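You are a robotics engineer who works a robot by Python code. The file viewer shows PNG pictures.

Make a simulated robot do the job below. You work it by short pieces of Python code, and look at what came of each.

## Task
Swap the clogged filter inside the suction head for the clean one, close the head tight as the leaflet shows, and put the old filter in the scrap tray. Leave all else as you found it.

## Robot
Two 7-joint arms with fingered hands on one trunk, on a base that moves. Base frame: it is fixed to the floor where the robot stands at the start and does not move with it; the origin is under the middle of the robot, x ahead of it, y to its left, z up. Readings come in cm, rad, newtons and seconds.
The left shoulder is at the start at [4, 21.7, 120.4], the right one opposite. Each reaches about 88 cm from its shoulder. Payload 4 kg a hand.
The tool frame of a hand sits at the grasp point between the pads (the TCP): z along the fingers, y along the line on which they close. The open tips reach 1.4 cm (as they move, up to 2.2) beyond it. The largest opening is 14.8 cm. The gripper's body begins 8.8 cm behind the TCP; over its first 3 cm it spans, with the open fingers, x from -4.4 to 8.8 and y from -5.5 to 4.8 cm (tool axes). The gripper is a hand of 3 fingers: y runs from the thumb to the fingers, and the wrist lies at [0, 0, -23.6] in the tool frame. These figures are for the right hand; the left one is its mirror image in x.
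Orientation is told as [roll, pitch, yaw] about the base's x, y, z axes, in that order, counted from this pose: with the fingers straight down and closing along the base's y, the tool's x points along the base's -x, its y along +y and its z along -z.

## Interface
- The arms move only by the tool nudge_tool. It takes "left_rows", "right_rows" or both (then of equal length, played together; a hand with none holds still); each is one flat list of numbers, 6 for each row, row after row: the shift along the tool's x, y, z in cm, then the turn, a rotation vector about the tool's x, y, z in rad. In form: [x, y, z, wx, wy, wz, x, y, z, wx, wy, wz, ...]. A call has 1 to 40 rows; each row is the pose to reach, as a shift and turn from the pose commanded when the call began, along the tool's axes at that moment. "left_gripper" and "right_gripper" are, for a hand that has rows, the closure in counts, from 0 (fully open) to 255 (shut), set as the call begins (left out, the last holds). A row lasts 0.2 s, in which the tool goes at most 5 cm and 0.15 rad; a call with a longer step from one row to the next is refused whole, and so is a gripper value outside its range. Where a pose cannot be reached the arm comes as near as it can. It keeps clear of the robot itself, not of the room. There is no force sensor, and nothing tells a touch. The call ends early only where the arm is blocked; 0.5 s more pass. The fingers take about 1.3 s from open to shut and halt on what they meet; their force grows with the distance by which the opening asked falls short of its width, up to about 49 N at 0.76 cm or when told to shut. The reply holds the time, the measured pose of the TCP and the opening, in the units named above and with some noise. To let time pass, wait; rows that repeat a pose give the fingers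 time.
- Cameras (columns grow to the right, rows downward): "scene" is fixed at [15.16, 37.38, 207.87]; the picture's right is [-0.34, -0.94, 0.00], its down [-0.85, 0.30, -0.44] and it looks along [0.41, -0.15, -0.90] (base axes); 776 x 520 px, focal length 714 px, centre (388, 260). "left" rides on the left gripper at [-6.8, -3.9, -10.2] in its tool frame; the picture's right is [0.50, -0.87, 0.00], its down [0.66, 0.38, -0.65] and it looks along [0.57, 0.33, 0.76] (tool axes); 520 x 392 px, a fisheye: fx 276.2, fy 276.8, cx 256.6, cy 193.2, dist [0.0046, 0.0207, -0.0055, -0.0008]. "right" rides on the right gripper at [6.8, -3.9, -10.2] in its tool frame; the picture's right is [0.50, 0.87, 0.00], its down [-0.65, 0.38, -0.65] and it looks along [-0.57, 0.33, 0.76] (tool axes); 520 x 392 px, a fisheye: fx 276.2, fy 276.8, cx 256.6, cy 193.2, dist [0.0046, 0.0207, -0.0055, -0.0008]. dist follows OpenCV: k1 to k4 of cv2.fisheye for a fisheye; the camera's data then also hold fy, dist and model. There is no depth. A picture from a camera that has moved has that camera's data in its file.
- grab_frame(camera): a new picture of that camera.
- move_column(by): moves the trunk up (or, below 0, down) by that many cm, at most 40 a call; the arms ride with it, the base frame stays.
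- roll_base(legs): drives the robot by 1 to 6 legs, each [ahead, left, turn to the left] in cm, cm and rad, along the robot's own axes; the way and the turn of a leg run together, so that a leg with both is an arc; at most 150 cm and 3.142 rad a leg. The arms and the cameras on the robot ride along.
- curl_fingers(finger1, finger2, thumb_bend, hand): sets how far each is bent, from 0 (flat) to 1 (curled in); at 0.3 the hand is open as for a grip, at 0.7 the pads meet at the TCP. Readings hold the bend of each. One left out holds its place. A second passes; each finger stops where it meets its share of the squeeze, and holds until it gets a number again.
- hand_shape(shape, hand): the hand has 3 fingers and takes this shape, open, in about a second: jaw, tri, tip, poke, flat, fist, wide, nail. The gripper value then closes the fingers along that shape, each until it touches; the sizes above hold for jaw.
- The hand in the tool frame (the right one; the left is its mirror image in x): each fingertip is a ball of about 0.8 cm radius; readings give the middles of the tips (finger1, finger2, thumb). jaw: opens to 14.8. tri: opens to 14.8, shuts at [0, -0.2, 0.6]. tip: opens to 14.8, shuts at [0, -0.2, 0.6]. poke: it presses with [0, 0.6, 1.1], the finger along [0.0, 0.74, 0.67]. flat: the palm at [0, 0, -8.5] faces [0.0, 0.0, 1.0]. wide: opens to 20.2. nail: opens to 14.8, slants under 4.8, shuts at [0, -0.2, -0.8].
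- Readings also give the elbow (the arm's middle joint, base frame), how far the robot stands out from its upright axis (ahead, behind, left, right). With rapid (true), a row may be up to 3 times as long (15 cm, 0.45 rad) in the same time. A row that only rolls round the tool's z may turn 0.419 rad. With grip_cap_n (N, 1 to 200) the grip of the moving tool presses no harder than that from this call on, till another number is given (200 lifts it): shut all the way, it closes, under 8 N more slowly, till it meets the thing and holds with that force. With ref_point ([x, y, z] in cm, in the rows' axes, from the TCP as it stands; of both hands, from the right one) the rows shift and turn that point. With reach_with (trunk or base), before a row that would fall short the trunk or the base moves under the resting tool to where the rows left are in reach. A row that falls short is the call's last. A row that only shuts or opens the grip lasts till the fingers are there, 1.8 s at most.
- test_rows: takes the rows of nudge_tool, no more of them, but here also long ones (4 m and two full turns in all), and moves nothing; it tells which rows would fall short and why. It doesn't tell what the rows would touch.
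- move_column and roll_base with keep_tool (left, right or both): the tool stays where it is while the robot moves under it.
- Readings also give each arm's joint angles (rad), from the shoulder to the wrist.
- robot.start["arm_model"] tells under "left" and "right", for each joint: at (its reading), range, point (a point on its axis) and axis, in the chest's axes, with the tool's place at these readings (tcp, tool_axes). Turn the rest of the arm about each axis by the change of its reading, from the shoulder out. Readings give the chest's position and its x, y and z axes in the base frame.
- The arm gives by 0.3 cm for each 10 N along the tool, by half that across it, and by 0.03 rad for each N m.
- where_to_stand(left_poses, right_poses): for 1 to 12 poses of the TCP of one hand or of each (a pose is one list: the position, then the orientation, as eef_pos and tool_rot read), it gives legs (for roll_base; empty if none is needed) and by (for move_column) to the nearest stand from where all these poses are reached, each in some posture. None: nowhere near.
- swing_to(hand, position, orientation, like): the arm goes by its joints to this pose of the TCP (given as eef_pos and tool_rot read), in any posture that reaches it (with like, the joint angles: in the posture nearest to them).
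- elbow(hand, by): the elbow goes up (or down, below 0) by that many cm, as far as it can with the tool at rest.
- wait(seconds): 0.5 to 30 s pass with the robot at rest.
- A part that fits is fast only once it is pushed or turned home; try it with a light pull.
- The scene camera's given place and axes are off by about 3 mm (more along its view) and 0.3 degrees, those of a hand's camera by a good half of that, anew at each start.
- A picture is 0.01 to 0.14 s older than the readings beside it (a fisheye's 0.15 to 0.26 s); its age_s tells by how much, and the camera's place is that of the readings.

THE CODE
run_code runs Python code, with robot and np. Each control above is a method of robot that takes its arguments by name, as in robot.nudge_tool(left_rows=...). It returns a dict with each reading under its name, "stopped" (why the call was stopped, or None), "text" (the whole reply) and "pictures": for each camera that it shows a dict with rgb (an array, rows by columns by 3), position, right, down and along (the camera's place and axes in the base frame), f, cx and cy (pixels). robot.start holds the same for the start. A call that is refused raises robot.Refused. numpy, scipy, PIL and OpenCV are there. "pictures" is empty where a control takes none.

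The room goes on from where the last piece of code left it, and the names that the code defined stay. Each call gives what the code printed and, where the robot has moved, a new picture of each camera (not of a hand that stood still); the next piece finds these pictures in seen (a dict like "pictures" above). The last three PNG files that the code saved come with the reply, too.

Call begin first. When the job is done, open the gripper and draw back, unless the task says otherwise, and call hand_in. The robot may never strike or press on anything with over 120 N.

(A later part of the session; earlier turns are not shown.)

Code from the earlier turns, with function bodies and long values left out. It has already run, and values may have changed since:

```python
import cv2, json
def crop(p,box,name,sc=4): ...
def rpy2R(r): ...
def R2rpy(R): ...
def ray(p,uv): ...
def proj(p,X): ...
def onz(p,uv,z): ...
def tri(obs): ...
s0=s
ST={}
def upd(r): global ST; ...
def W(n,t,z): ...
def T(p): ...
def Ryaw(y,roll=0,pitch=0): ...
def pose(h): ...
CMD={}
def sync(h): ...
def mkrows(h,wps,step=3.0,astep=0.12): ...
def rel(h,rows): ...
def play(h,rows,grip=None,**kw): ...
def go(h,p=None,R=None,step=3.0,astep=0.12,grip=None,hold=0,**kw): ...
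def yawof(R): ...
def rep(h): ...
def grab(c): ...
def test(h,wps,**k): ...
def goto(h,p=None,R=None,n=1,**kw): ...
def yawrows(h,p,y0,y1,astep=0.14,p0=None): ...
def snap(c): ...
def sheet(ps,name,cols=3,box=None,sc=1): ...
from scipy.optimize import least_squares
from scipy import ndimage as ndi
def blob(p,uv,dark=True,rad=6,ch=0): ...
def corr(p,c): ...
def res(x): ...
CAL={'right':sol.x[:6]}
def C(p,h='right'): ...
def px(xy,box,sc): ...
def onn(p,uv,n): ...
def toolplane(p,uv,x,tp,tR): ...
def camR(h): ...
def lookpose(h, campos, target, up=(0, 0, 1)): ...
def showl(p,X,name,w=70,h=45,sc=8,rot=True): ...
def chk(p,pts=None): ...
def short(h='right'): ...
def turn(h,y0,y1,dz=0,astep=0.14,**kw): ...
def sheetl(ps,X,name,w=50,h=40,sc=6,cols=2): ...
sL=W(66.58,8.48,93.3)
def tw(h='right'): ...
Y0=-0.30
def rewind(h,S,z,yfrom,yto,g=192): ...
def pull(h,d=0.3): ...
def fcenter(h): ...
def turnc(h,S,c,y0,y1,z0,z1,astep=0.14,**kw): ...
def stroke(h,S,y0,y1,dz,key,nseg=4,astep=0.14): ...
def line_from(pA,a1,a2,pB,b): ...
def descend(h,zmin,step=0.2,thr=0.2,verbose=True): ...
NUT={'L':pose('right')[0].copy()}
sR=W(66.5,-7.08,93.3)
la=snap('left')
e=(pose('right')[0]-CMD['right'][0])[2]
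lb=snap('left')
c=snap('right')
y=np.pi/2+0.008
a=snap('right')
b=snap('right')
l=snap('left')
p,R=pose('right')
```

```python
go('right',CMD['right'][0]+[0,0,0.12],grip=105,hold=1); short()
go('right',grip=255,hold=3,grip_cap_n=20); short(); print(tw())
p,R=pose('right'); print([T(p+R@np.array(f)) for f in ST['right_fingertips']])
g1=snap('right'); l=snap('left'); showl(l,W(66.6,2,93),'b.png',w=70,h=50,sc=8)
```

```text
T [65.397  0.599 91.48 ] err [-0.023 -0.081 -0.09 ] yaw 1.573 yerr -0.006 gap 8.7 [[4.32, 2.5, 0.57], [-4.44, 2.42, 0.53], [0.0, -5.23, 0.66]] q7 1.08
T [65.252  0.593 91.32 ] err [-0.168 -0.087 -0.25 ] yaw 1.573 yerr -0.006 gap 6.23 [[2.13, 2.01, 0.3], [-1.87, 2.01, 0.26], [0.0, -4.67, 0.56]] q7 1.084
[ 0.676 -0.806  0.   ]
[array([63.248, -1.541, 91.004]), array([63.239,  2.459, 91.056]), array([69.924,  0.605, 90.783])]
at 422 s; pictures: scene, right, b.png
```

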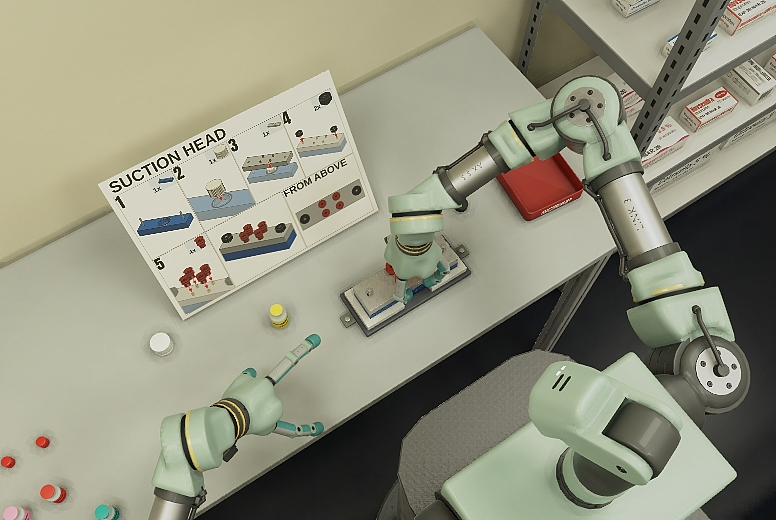

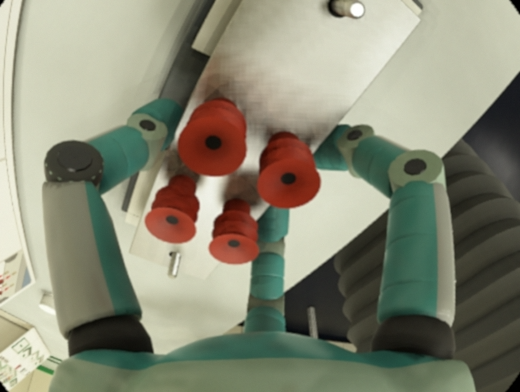

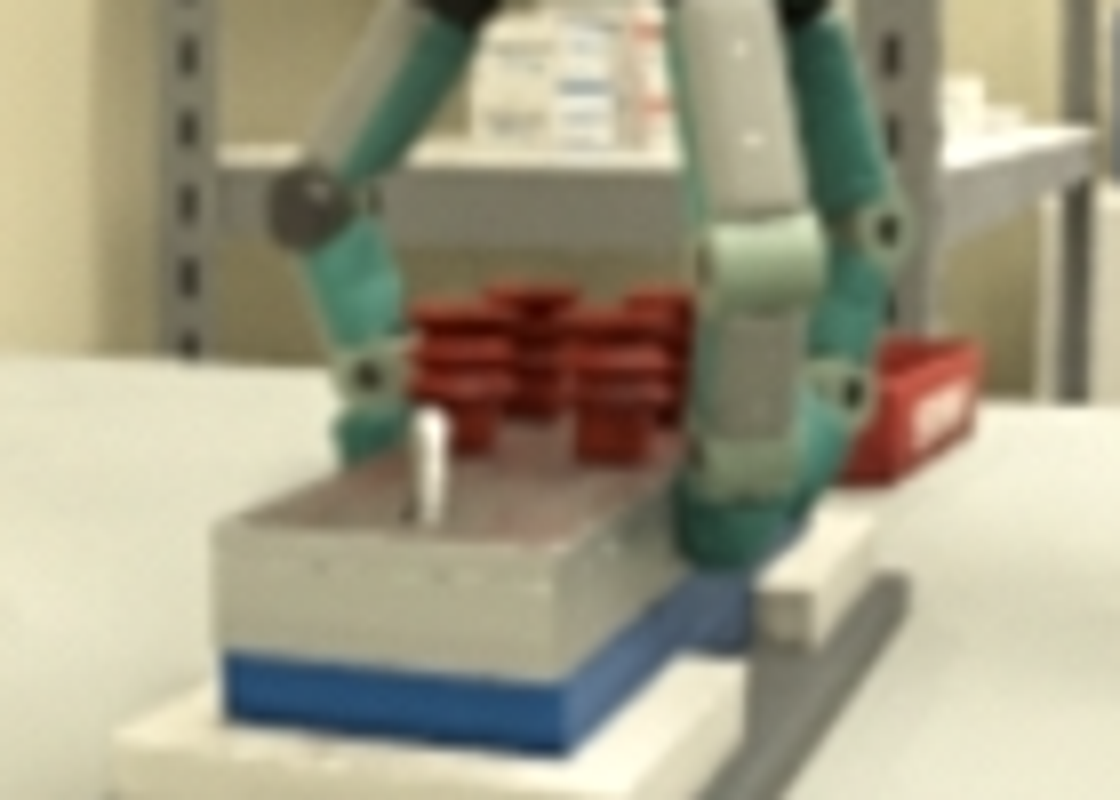

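```python
go('right',CMD['right'][0]+W(-0.22,0,-0.1),hold=3); short(); g1=snap('right'); l1_=snap('left')
LID0=(pose('right'),CMD['right'])
go('right',CMD['right'][0]+[0,0,0.7],step=0.15); short(); g2=snap('right'); l2_=snap('left')
sheetl([l1_,l2_],W(66.6,4,92),'b.png',w=55,h=45,sc=7,cols=2)
sheet([g1,g2],'a.png',2,(120,0,440,300),2.5)
```

```text
T [65.113  0.575 91.46 ] err [-0.087 -0.105 -0.01 ] yaw 1.573 yerr -0.006 gap 6.27 [[2.28, 1.83, 0.45], [-1.93, 1.76, 0.38], [0.02, -4.74, 0.65]] q7 1.087
T [65.047  0.467 91.6  ] err [-0.153 -0.213 -0.57 ] yaw 1.570 yerr -0.009 gap 6.31 [[2.28, 1.83, 0.45], [-1.99, 1.73, 0.42], [0.02, -4.74, 0.65]] q7 1.082
at 426 s; pictures: scene, right, b.png, a.png
```

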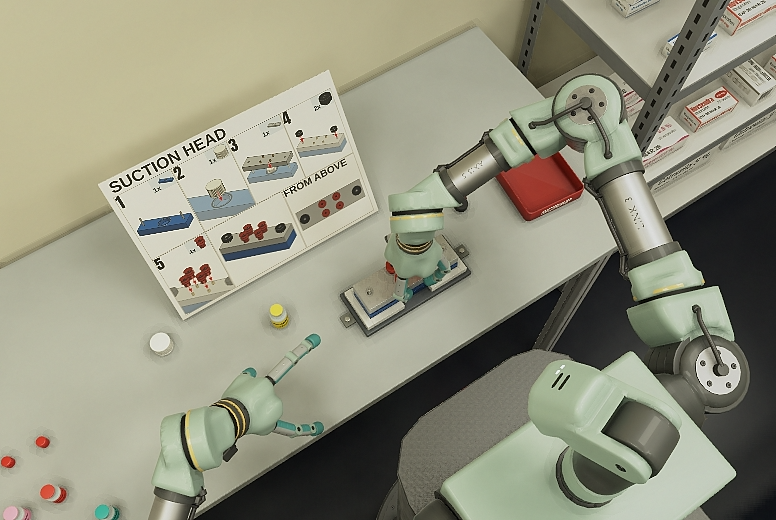

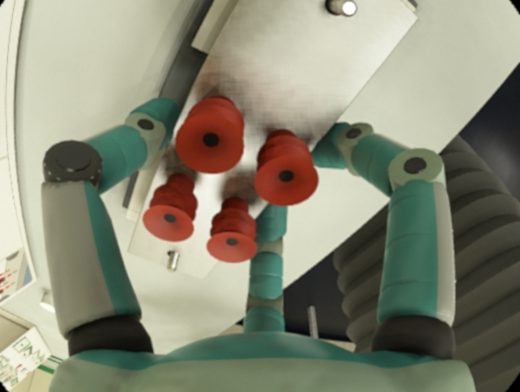

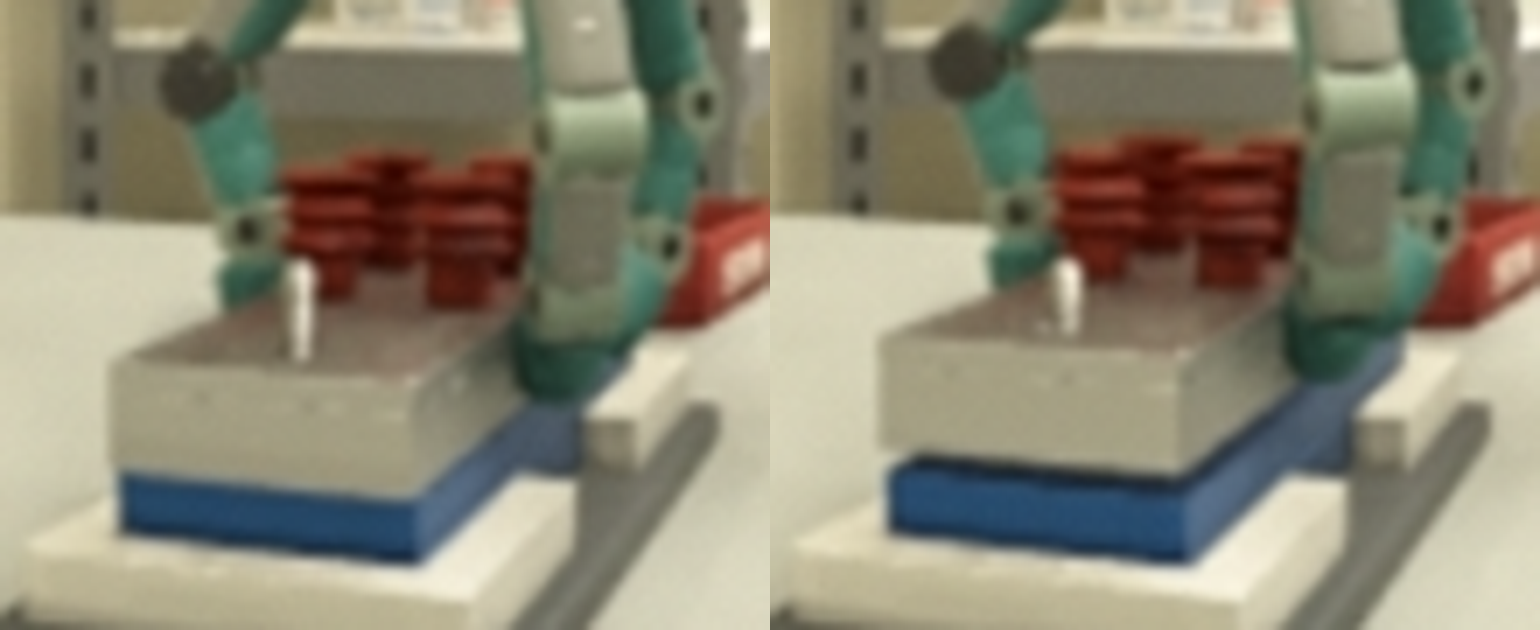

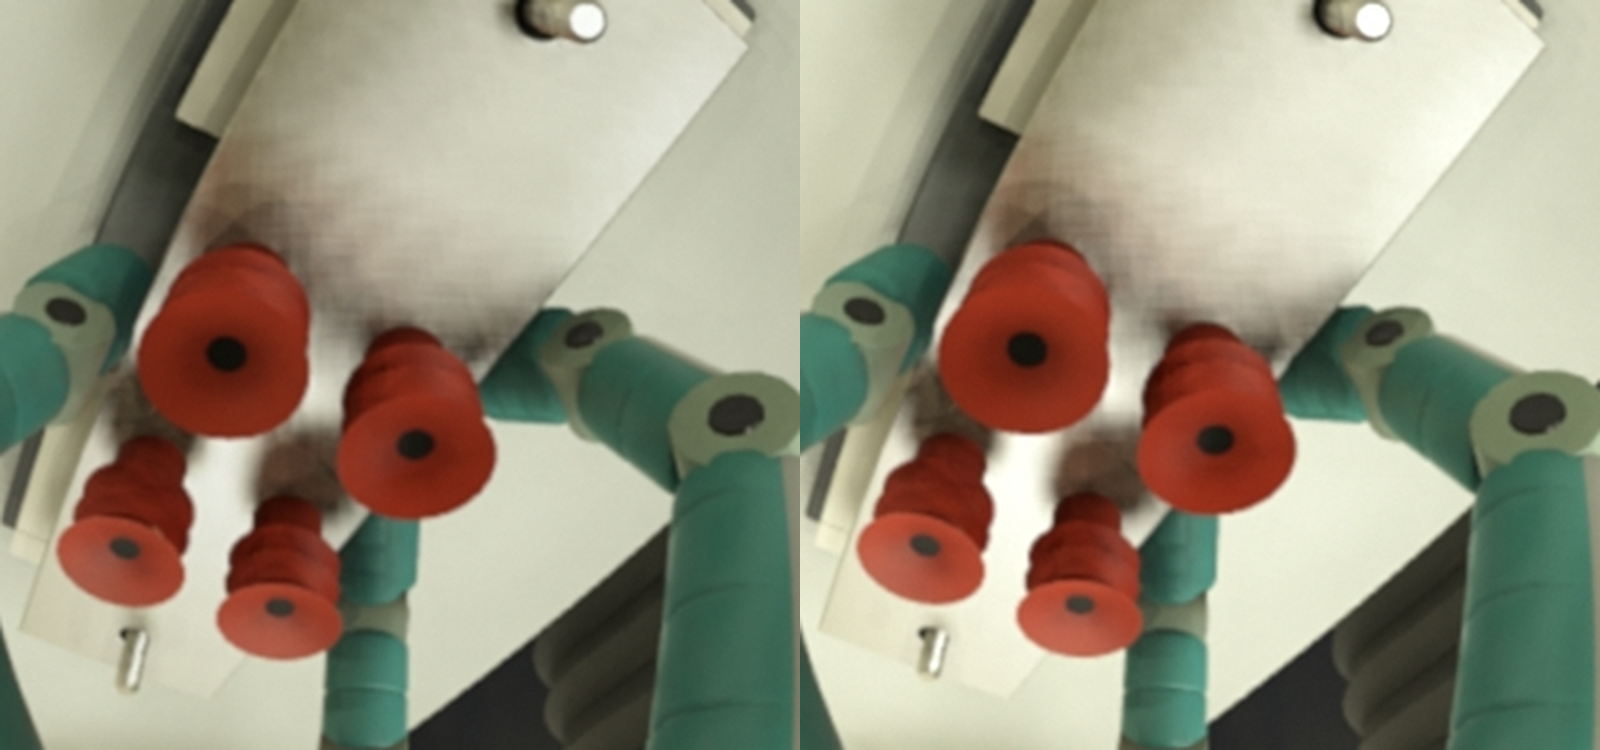

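```python
upd(robot.wait(seconds=0.5)); short()
REF=[]
for dz,dn in ((0.8,-0.06),(0.8,0),(0.8,0),(0.7,0),(0.7,0),(1.0,0)):
    go('right',CMD['right'][0]+W(dn,0,dz),step=0.2,hold=1); short()
    REF.append((pose('right'),CMD['right'],snap('right'),snap('left')))
    if (pose('right')[0]-CMD['right'][0])[2]<-0.75: break
sheetl([r[3] for r in REF],W(66.6,4,93),'b.png',w=50,h=50,sc=5,cols=3)
sheet([r[2] for r in REF],'a.png',3,(120,0,440,300),1.6)
```

```text
T [65.039  0.479 91.62 ] err [-0.161 -0.201 -0.55 ] yaw 1.570 yerr -0.009 gap 6.31 [[2.28, 1.83, 0.45], [-1.99, 1.73, 0.42], [0.02, -4.74, 0.65]] q7 1.082
T [65.23   0.588 92.5  ] err [ 0.09  -0.092 -0.47 ] yaw 1.577 yerr -0.002 gap 6.34 [[2.38, 1.76, 0.46], [-1.99, 1.73, 0.42], [0.02, -4.74, 0.65]] q7 1.063
T [64.935  0.473 93.29 ] err [-0.205 -0.207 -0.48 ] yaw 1.575 yerr -0.004 gap 6.34 [[2.38, 1.76, 0.46], [-1.99, 1.73, 0.42], [0.02, -4.74, 0.65]] q7 1.051
T [65.015  0.506 94.31 ] err [-0.125 -0.174 -0.26 ] yaw 1.575 yerr -0.004 gap 6.34 [[2.38, 1.76, 0.46], [-1.99, 1.73, 0.42], [0.02, -4.74, 0.65]] q7 1.035
T [65.13   0.427 94.94 ] err [-0.01  -0.253 -0.33 ] yaw 1.577 yerr -0.002 gap 6.36 [[2.23, 1.65, 0.37], [-1.99, 1.73, 0.42], [0.02, -4.74, 0.65]] q7 1.03
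T [65.047  0.467 95.72 ] err [-0.093 -0.213 -0.25 ] yaw 1.579 yerr 0.000 gap 6.4 [[2.23, 1.65, 0.37], [-2.01, 1.59, 0.39], [0.0, -4.93, 0.68]] q7 1.019
T [65.113  0.575 96.77 ] err [-0.027 -0.105 -0.2  ] yaw 1.581 yerr 0.002 gap 6.33 [[2.35, 1.69, 0.42], [-1.92, 1.76, 0.38], [0.0, -4.93, 0.68]] q7 1.002
at 441 s; pictures: scene, right, b.png, a.png
```

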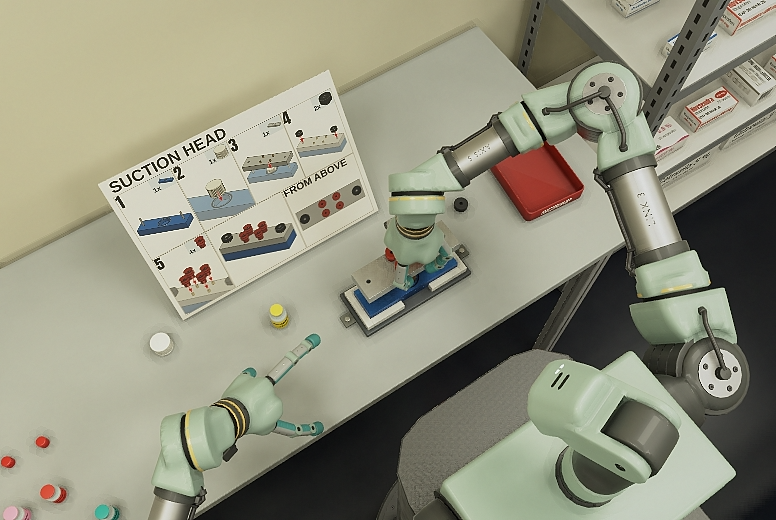

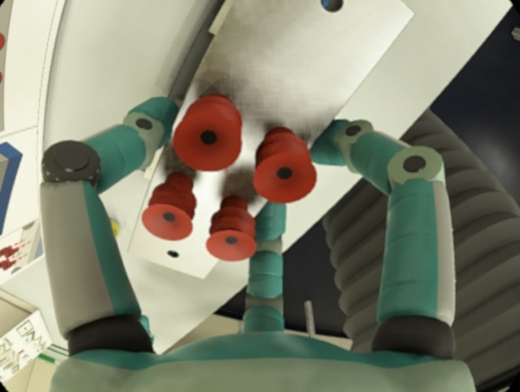

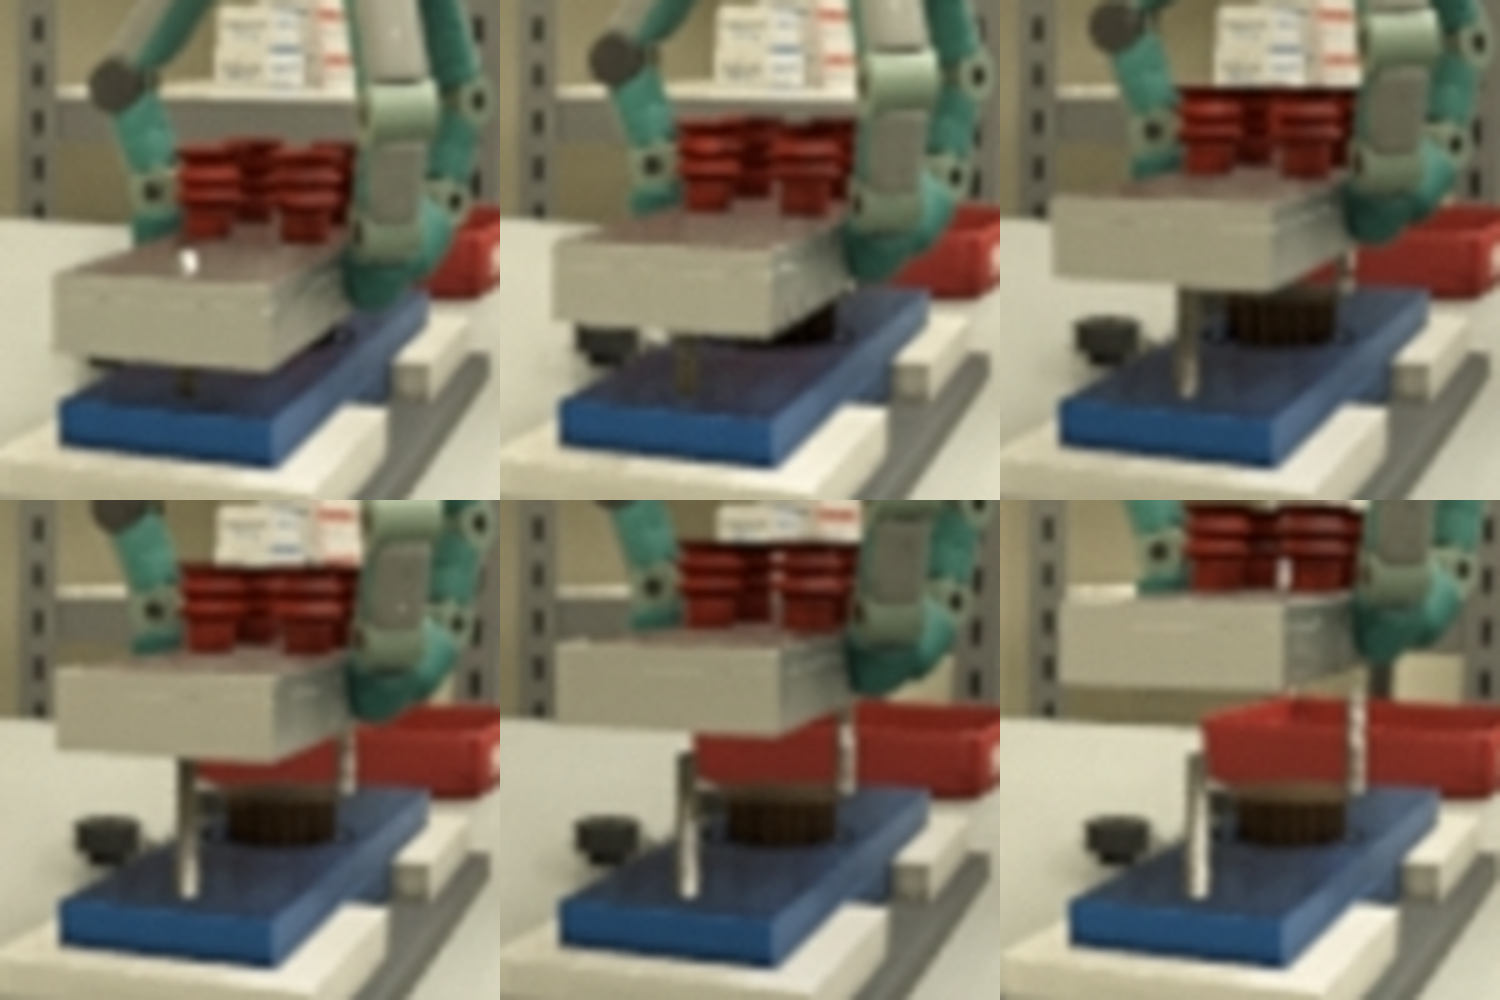

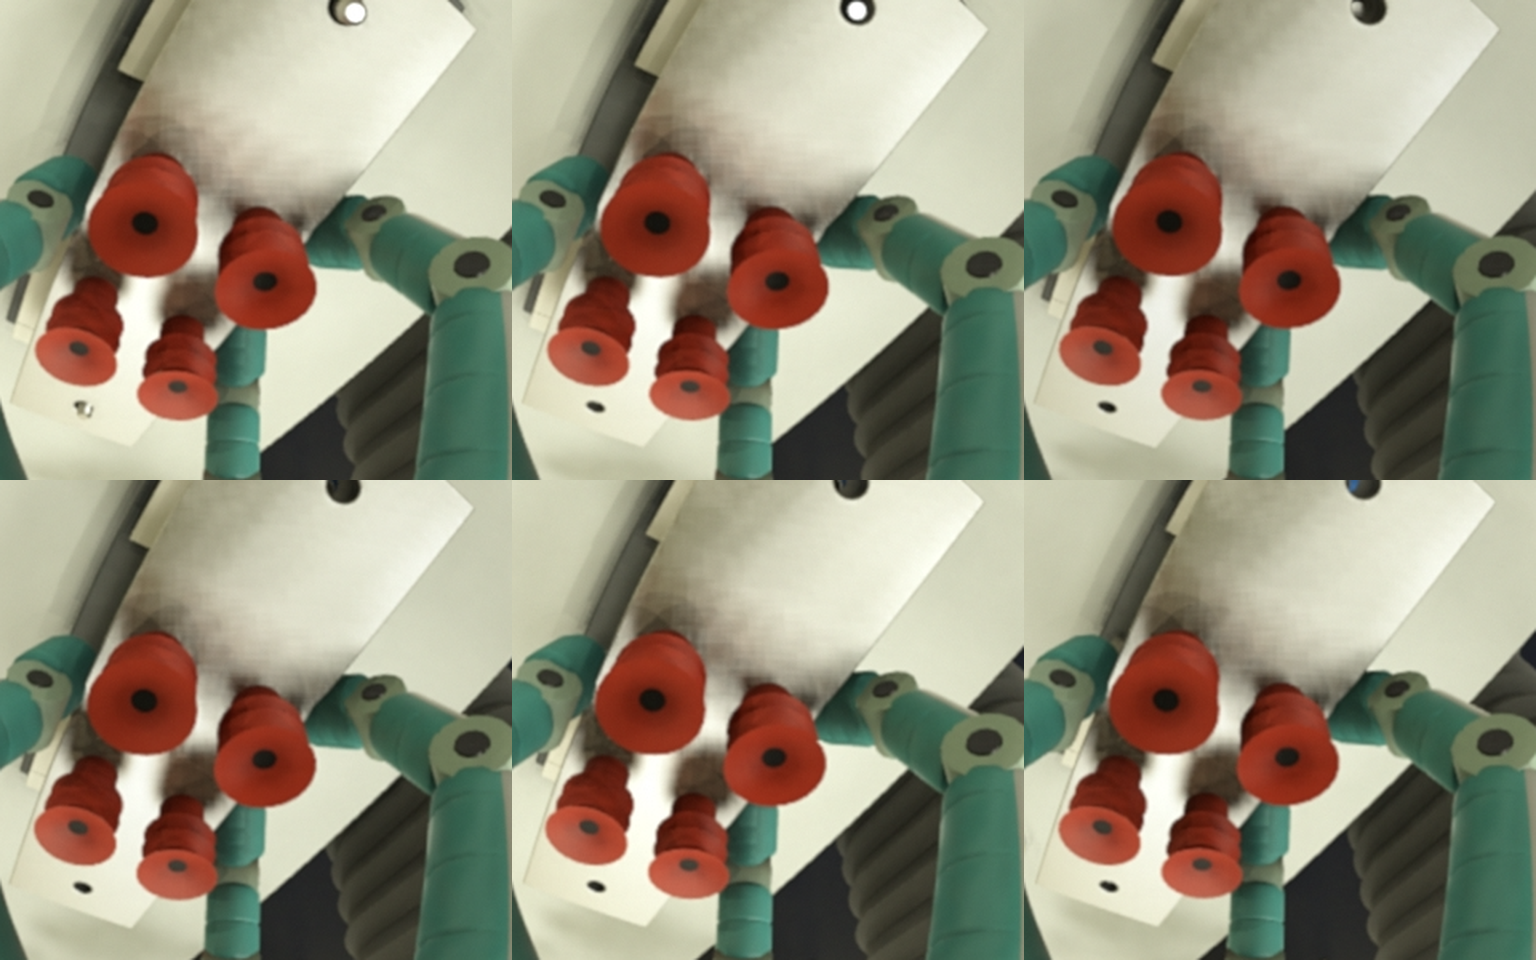

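```python
LIDUP=(pose('right'),CMD['right'])
print('edge',T(onz(s0,(450,353),85.9)),T(onz(s0,(600,256),85.9)),'tray',T(onz(s0,(526,221),85.9)),T(onz(s0,(581,197),85.9)))
go('right',CMD['right'][0]+[0,0,1.5],step=0.7)
go('right',W(57.6,-24,98.4),step=1.2); short()
go('right',W(57.6,-24,89.0),step=0.8); short(); a=snap('right')
print(descend('right',87.2,step=0.25,thr=0.3)); short(); b=snap('right')
sheet([a,b],'a.png',2,(120,0,440,300),2.5)
```

```text
edge [51.644  1.217 85.9  ] [ 51.821 -33.874  85.9  ] tray [ 65.544 -26.769  85.9  ] [ 63.889 -39.267  85.9  ]
T [ 57.635 -24.349  98.08 ] err [ 0.035 -0.349 -0.32 ] yaw 1.579 yerr 0.000 gap 6.33 [[2.35, 1.69, 0.42], [-1.92, 1.76, 0.38], [0.0, -4.93, 0.68]] q7 0.527
T [ 57.518 -24.105  88.88 ] err [-0.082 -0.105 -0.12 ] yaw 1.579 yerr 0.000 gap 6.33 [[2.37, 1.64, 0.44], [-1.92, 1.76, 0.38], [0.0, -4.93, 0.68]] q7 0.67
  cmd 88.75 z 88.52 [-0.109 -0.089 -0.23 ]
  cmd 88.50 z 88.23 [-0.214 -0.187 -0.27 ]
  cmd 88.25 z 87.87 [-0.212 -0.177 -0.38 ]
  cmd 88.00 z 87.68 [-0.086 -0.207 -0.32 ]
  cmd 87.75 z 87.65 [-0.083 -0.197 -0.1  ]
  cmd 87.50 z 87.57 [-0.04  -0.146  0.07 ]
  cmd 87.25 z 87.52 [-0.06  -0.141  0.27 ]
True
T [ 57.54  -24.141  87.52 ] err [-0.06  -0.141  0.27 ] yaw 1.577 yerr -0.002 gap 6.41 [[2.37, 1.64, 0.44], [-1.92, 1.64, 0.4], [0.0, -4.93, 0.68]] q7 0.686
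at 456 s; pictures: scene, right, a.png
```

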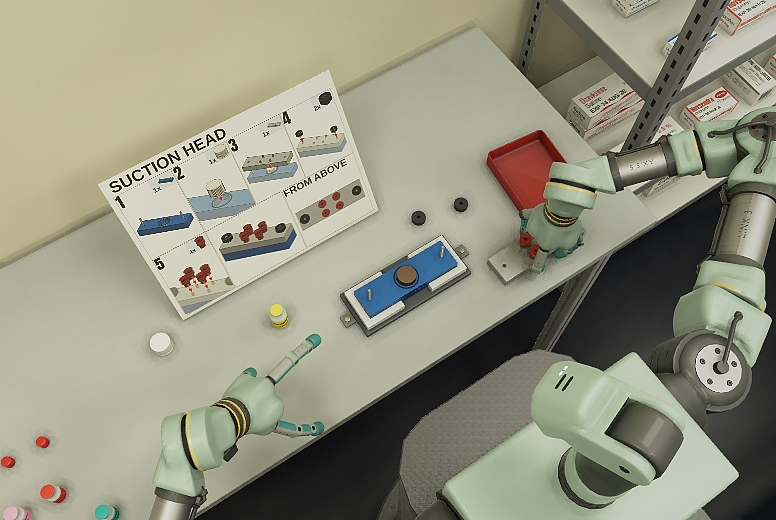

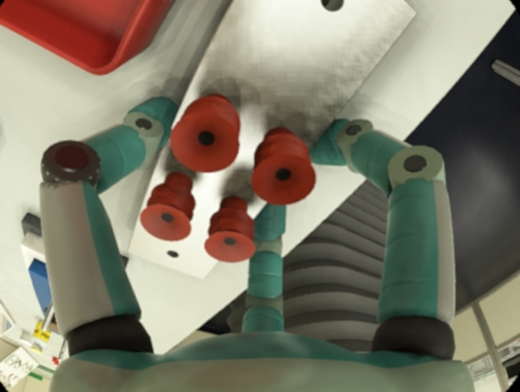

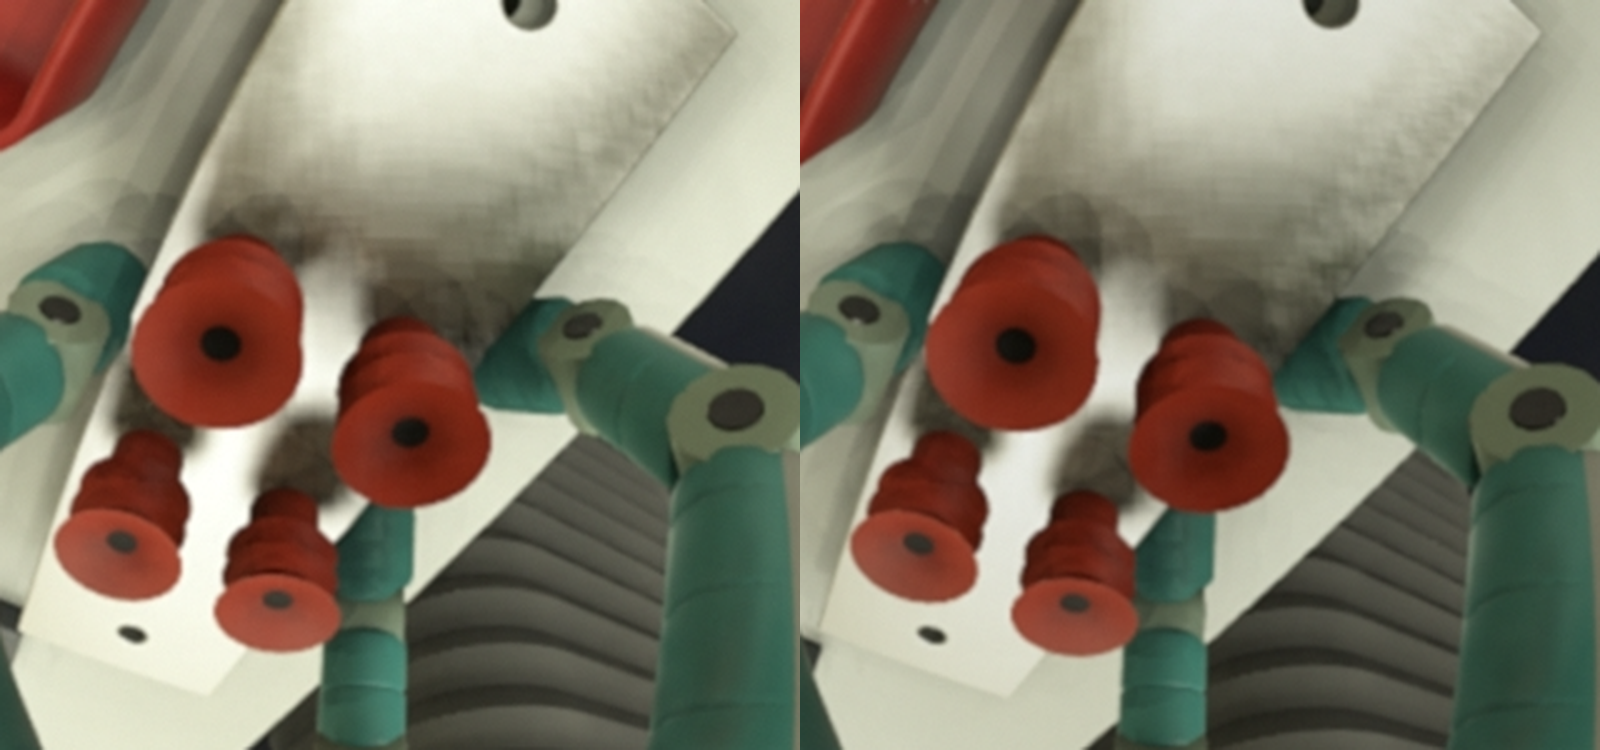

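```python
go('right',CMD['right'][0]+[0,0,0.35]); rep('right')
sync('left'); p,R=CMD['left']
play('left',mkrows('left',[(p+[0,0,7],R),(W(62,18,104),Ryaw(2.6))])); sync('left'); yl=2.6
lv=[]
for (n,t,z,y1) in [(66.6,1.5,99,3.665),(66.6,2,99,2.094),(66.6,1.5,99,0.524),(66.6,1.5,99,-1.047)]:
    play('left',yawrows('left',W(n,t,z),yl,y1)); yl=y1; rep('left'); sync('left')
    lv.append(snap('left'))
sheet(lv,'a.png',2,(80,0,440,260),2.2)
```

```text
right T [ 57.552 -24.134  87.55 ] err [-0.048 -0.134 -0.05 ] rerr [ 0.004 -0.005 -0.002] yaw 1.577 gap 6.4 bend [0.6, 0.62, 0.48] 
   q [1.768, 1.105, -2.169, 2.175, -2.142, 1.381, 0.686] elb [ 42.674 -45.219 122.65 ] t 456.5
left T [66.477  1.718 98.93 ] err [-0.123  0.218 -0.07 ] rerr [ 0.003 -0.002 -0.003] yaw -2.621 gap 14.79 bend [0.3, 0.3, 0.3] 
   q [1.433, 0.047, -1.311, 1.553, -2.56, 2.295, 2.717] elb [ 59.994  28.412 116.29 ] t 462.1
left T [66.798  1.642 98.98 ] err [ 0.198 -0.358 -0.02 ] rerr [-0.001  0.001  0.004] yaw 2.098 gap 14.79 bend [0.3, 0.3, 0.3] 
   q [1.59, 0.073, -1.524, 1.541, -2.204, 1.977, 1.342] elb [ 60.353  29.179 121.43 ] t 465.5
left T [66.483  1.655 98.97 ] err [-0.117  0.155 -0.03 ] rerr [-0.001  0.003  0.002] yaw 0.526 gap 14.79 bend [0.3, 0.3, 0.3] 
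   q [1.689, 0.066, -1.677, 1.546, -2.002, 1.777, -0.134] elb [ 60.056  29.055 125.23 ] t 469.0
left T [66.617  1.572 99.15 ] err [0.017 0.072 0.15 ] rerr [ 0.     0.001 -0.003] yaw -1.050 gap 14.79 bend [0.3, 0.3, 0.3] 
   q [1.787, 0.047, -1.812, 1.541, -1.827, 1.614, -1.662] elb [ 59.748  28.327 128.53 ] t 472.5
at 473 s; pictures: scene, left, a.png
```

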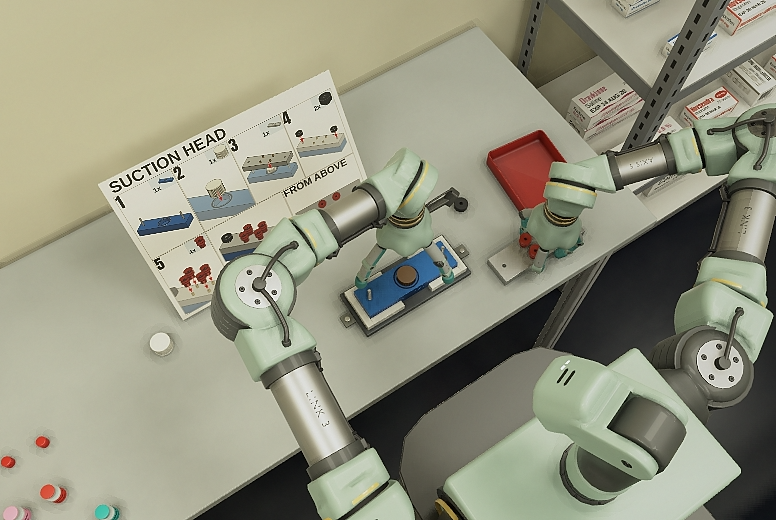

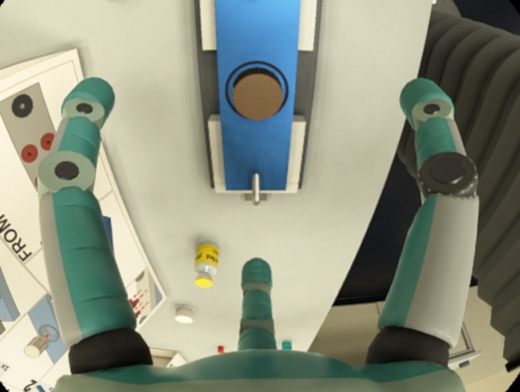

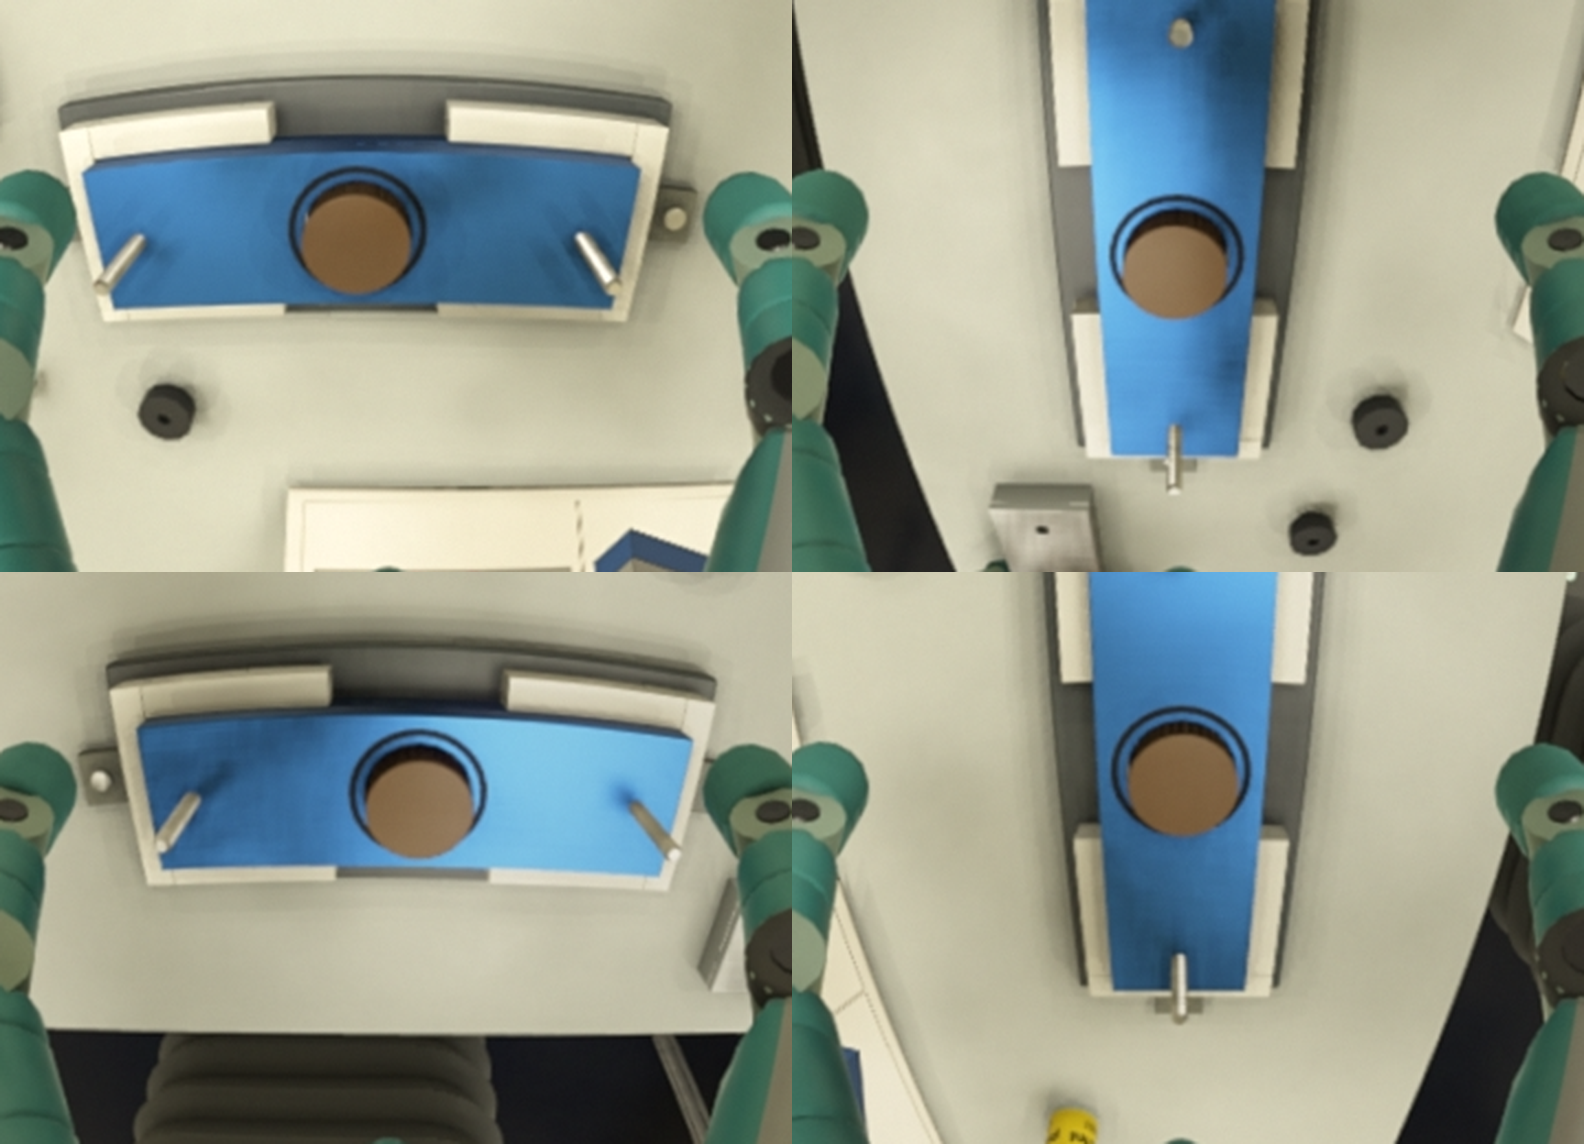

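```python
def contour(mask):
    lab,n=ndi.label(mask); k=np.argmax(ndi.sum(mask,lab,range(1,n+1)))+1
    m=ndi.binary_fill_holes(lab==k)
    cs,_=cv2.findContours(m.astype(np.uint8),cv2.RETR_EXTERNAL,cv2.CHAIN_APPROX_NONE)
    return max(cs,key=len)[:,0,:].astype(float)
def brown(p,X,w=45,sc=4):
    uv=proj(p,X); u0,v0=int(uv[0])-w,max(0,int(uv[1])-w)
    im=cv2.resize(p['rgb'][v0:v0+2*w,u0:u0+2*w],None,fx=sc,fy=sc,interpolation=cv2.INTER_CUBIC).astype(float)
    m=(im[...,0]>85)&(im[...,0]-im[...,2]>25)&(im[...,0]>1.15*im[...,1])
    c=contour(ndi.binary_opening(m,iterations=2))
    return ((c+0.5)/sc-0.5+[u0,v0])[::8]
cons=[brown(p,W(66.6,0.68,91)) for p in lv]
def s2(x,y): 
    i=(1 if x>792 else 0)+(2 if y>572 else 0); return i,np.array([(x%792)/2.2+80-.5,(y%572)/2.2-.5])
ob=[('sR',*s2(101,288)),('sL',*s2(614,290)),('sR',*s2(1174,490)),('sL',*s2(1181,36)),('sL',*s2(162,847)),('sR',*s2(675,855)),('sL',*s2(1181,1018)),('bL',*s2(675,217)),('bL',*s2(100,780))]
def ringpts(p,X,r):
    g=ndi.gaussian_filter(p['rgb'].astype(float).sum(2),0.6); out=[]
    for a in np.linspace(0,2*np.pi,48,endpoint=False):
        rs=np.linspace(r-0.25,r+0.3,23); P=X+np.outer(rs,[np.cos(a),np.sin(a),0]); uv=proj(p,P)
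        v=ndi.map_coordinates(g,[uv[:,1],uv[:,0]],order=1); k=v.argmin()
        if 3<k<19 and v[k]<0.6*min(v[:k].max(),v[k:].max()): out.append(uv[k])
    return np.array(out)
def res(x,rings=None):
    c=x[:6]; vs=[corr(v,c) for v in lv]; F=x[6:9]; r=x[9]; P={'sR':x[10:13],'sL':x[13:16],'bL':x[16:19]}
    o=[]
    for v,cn in zip(vs,cons):
        Q=np.array([onz(v,uv,F[2]) for uv in cn]); o.append((np.linalg.norm((Q-F)[:,:2],axis=1)-r)*14*0.3)
    for k,i,uv in ob: o.append(proj(vs[i],P[k])-uv)
    if rings is not None:
        for v,cn in zip(vs,rings):
            Q=np.array([onz(v,uv,x[21]) for uv in cn]); o.append((np.linalg.norm((Q-x[19:22])[:,:2],axis=1)-x[22])*14*0.3)
    o+= [c[:3]/0.2*0.7,c[3:]/0.003*0.7]
    return np.concatenate(o)
x0=np.concatenate([np.zeros(6),W(66.6,0.68,91),[1.8],sR,sL,W(66.7,13.3,86.8)])
sol=least_squares(res,x0,loss='soft_l1'); x=sol.x
rings=[ringpts(corr(v,x[:6]),np.array([x[6],x[7],89.7]),2.4) for v in lv]; print([len(r) for r in rings])
sol=least_squares(res,np.concatenate([x,[x[6],x[7],89.7,2.4]]),loss='soft_l1',kwargs={'rings':rings}); x=sol.x
CAL['left']=x[:6]; print(x[:6],'filter',T(x[6:9]),x[9],'studs',T(x[10:13]),T(x[13:16]),'screw',T(x[16:19]),'ring',T(x[19:22]),x[22],np.std(sol.fun))
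FOLD=x[6:9].copy(); RING=x[19:22].copy()
sheet(lv,'a.png',2,(205,55,315,160),6)
```

```text
[0, 0, 12, 9]
Traceback (most recent call last):
  File "code42", line 38, in <module>
    sol=least_squares(res,np.concatenate([x,[x[6],x[7],89.7,2.4]]),loss='soft_l1',kwargs={'rings':rings}); x=sol.x
  File "code42", line 32, in res
    Q=np.array([onz(v,uv,x[21]) for uv in cn]); o.append((np.linalg.norm((Q-x[19:22])[:,:2],axis=1)-x[22])*14*0.3)
                                                                          ~^~~~~~~~~
ValueError: operands could not be broadcast together with shapes (0,) (3,)
at 473 s; pictures: none, as the robot has not moved
```

```python
print(x[:6],'filter',T(x[6:9]),x[9],'studs',T(x[10:13]),T(x[13:16]),'screw',T(x[16:19]),np.std(sol.fun))
r_est=x[9]*1.33
rings=[ringpts(corr(v,x[:6]),np.array([x[6],x[7],89.7]),r_est) for v in lv]; print(r_est,[len(r) for r in rings])
sol=least_squares(res,np.concatenate([x[:19],[x[6],x[7],89.7,r_est]]),loss='soft_l1',kwargs={'rings':rings}); x=sol.x
CAL['left']=x[:6]; print(x[:6],'filter',T(x[6:9]),x[9],'studs',T(x[10:13]),T(x[13:16]),'screw',T(x[16:19]),'ring',T(x[19:22]),x[22],np.std(sol.fun))
FOLD=x[6:9].copy(); RING=x[19:22].copy()
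sheet(lv,'a.png',2,(205,55,315,160),6)
```

```text
[ 0.011 -0.06  -0.041  0.001  0.001  0.   ] filter [66.462  0.71  90.928] 1.699948251664827 studs [66.395 -7.278 93.177] [66.603  8.514 93.298] screw [66.549 13.522 86.508] 0.32276705207946155
2.2609311747142202 [23, 30, 21, 19]
[ 0.01  -0.067 -0.045  0.001  0.001  0.   ] filter [66.462  0.709 90.91 ] 1.701621617867056 studs [66.396 -7.286 93.16 ] [66.603  8.521 93.282] screw [66.549 13.533 86.486] ring [66.498  0.676 89.749] 2.2489725592787737 0.2950499408221781
at 473 s; pictures: a.png
```

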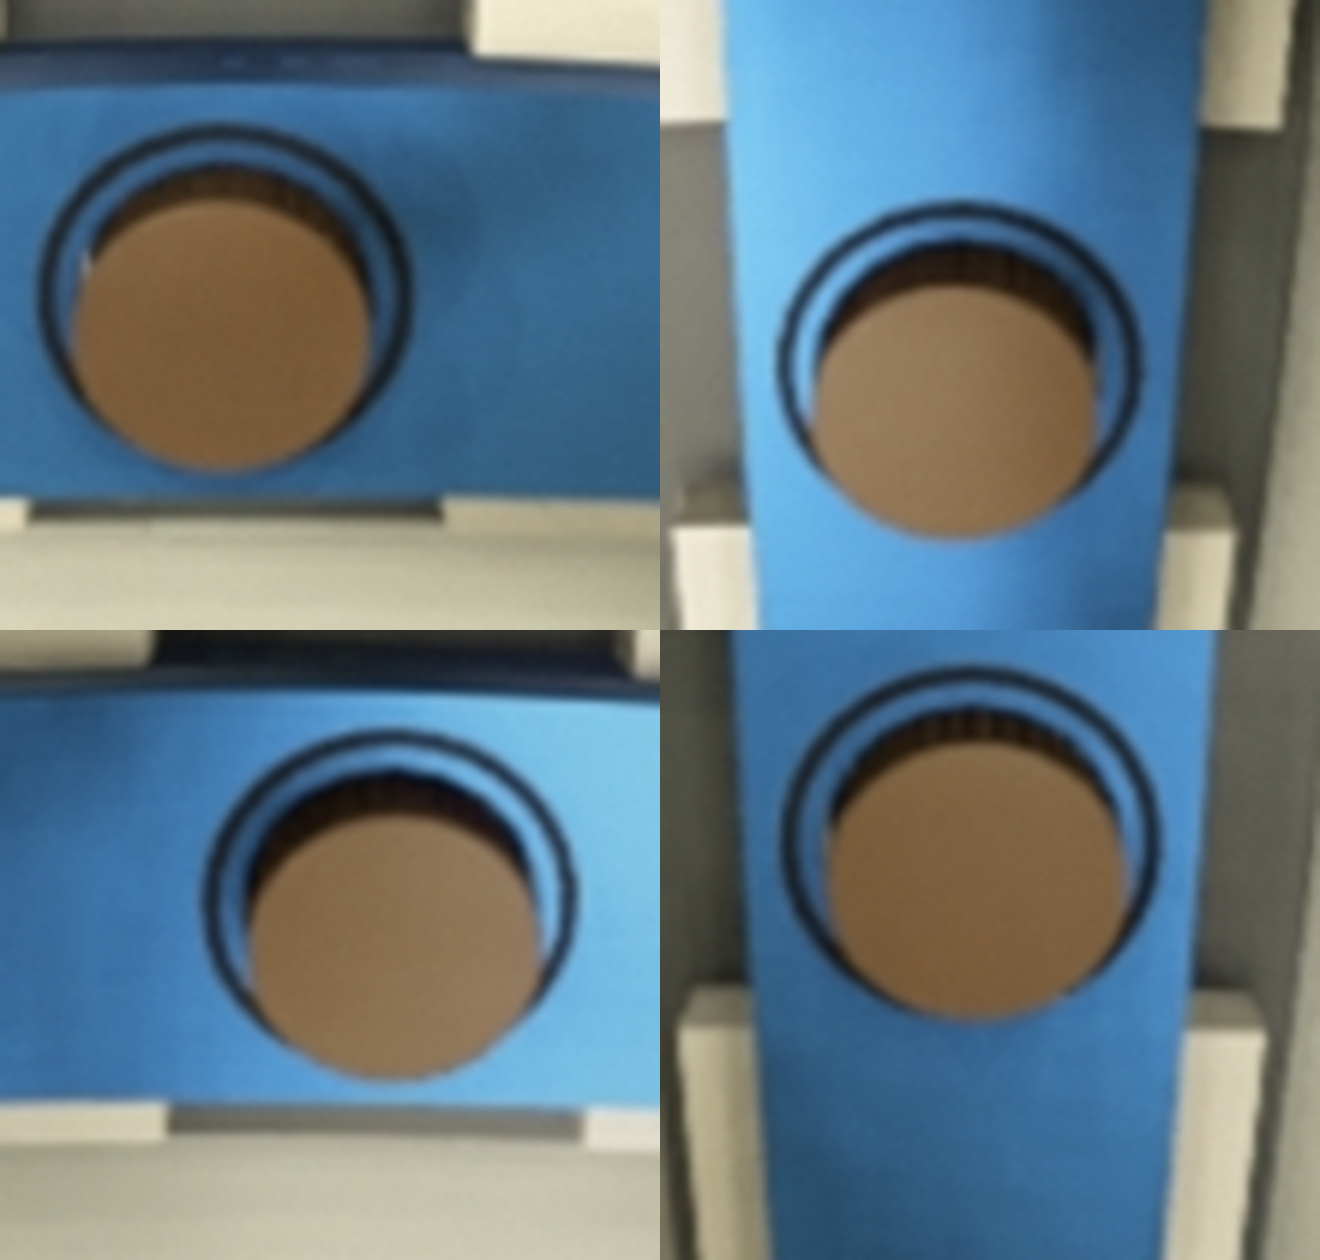

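```python
YL=3.6
play('left',yawrows('left',[FOLD[0],FOLD[1],97],yl,YL),grip=170); yl=YL; sync('left')
goto('left',[FOLD[0],FOLD[1],93.2],Ryaw(YL),step=1.5); short('left'); a=snap('left')
goto('left',[FOLD[0],FOLD[1],91.9],Ryaw(YL),step=0.6); short('left')
print(descend('left',90.9,step=0.2,thr=0.17)); b=snap('left')
sheet([a,b],'a.png',2,(170,80,350,240),4)
```

```text
T [66.228  0.719 93.03 ] err [-0.234  0.01  -0.17 ] yaw -2.677 yerr 0.006 gap 4.84 [[-2.85, 1.56, 0.56], [2.91, 1.74, 0.59], [0.0, -3.32, 0.56]] q7 2.716
T [66.446  0.687 92.07 ] err [-0.015 -0.021  0.17 ] yaw -2.682 yerr 0.001 gap 4.84 [[-2.85, 1.56, 0.56], [2.91, 1.74, 0.59], [0.0, -3.32, 0.56]] q7 2.71
  cmd 91.70 z 91.82 [-0.018  0.01   0.12 ]
  cmd 91.50 z 91.48 [-0.035 -0.017 -0.02 ]
  cmd 91.30 z 91.40 [-0.116 -0.1    0.1  ]
  cmd 91.10 z 91.25 [-0.145 -0.134  0.15 ]
  cmd 90.90 z 91.26 [-0.155 -0.132  0.36 ]
True
at 488 s; pictures: scene, left, a.png
```

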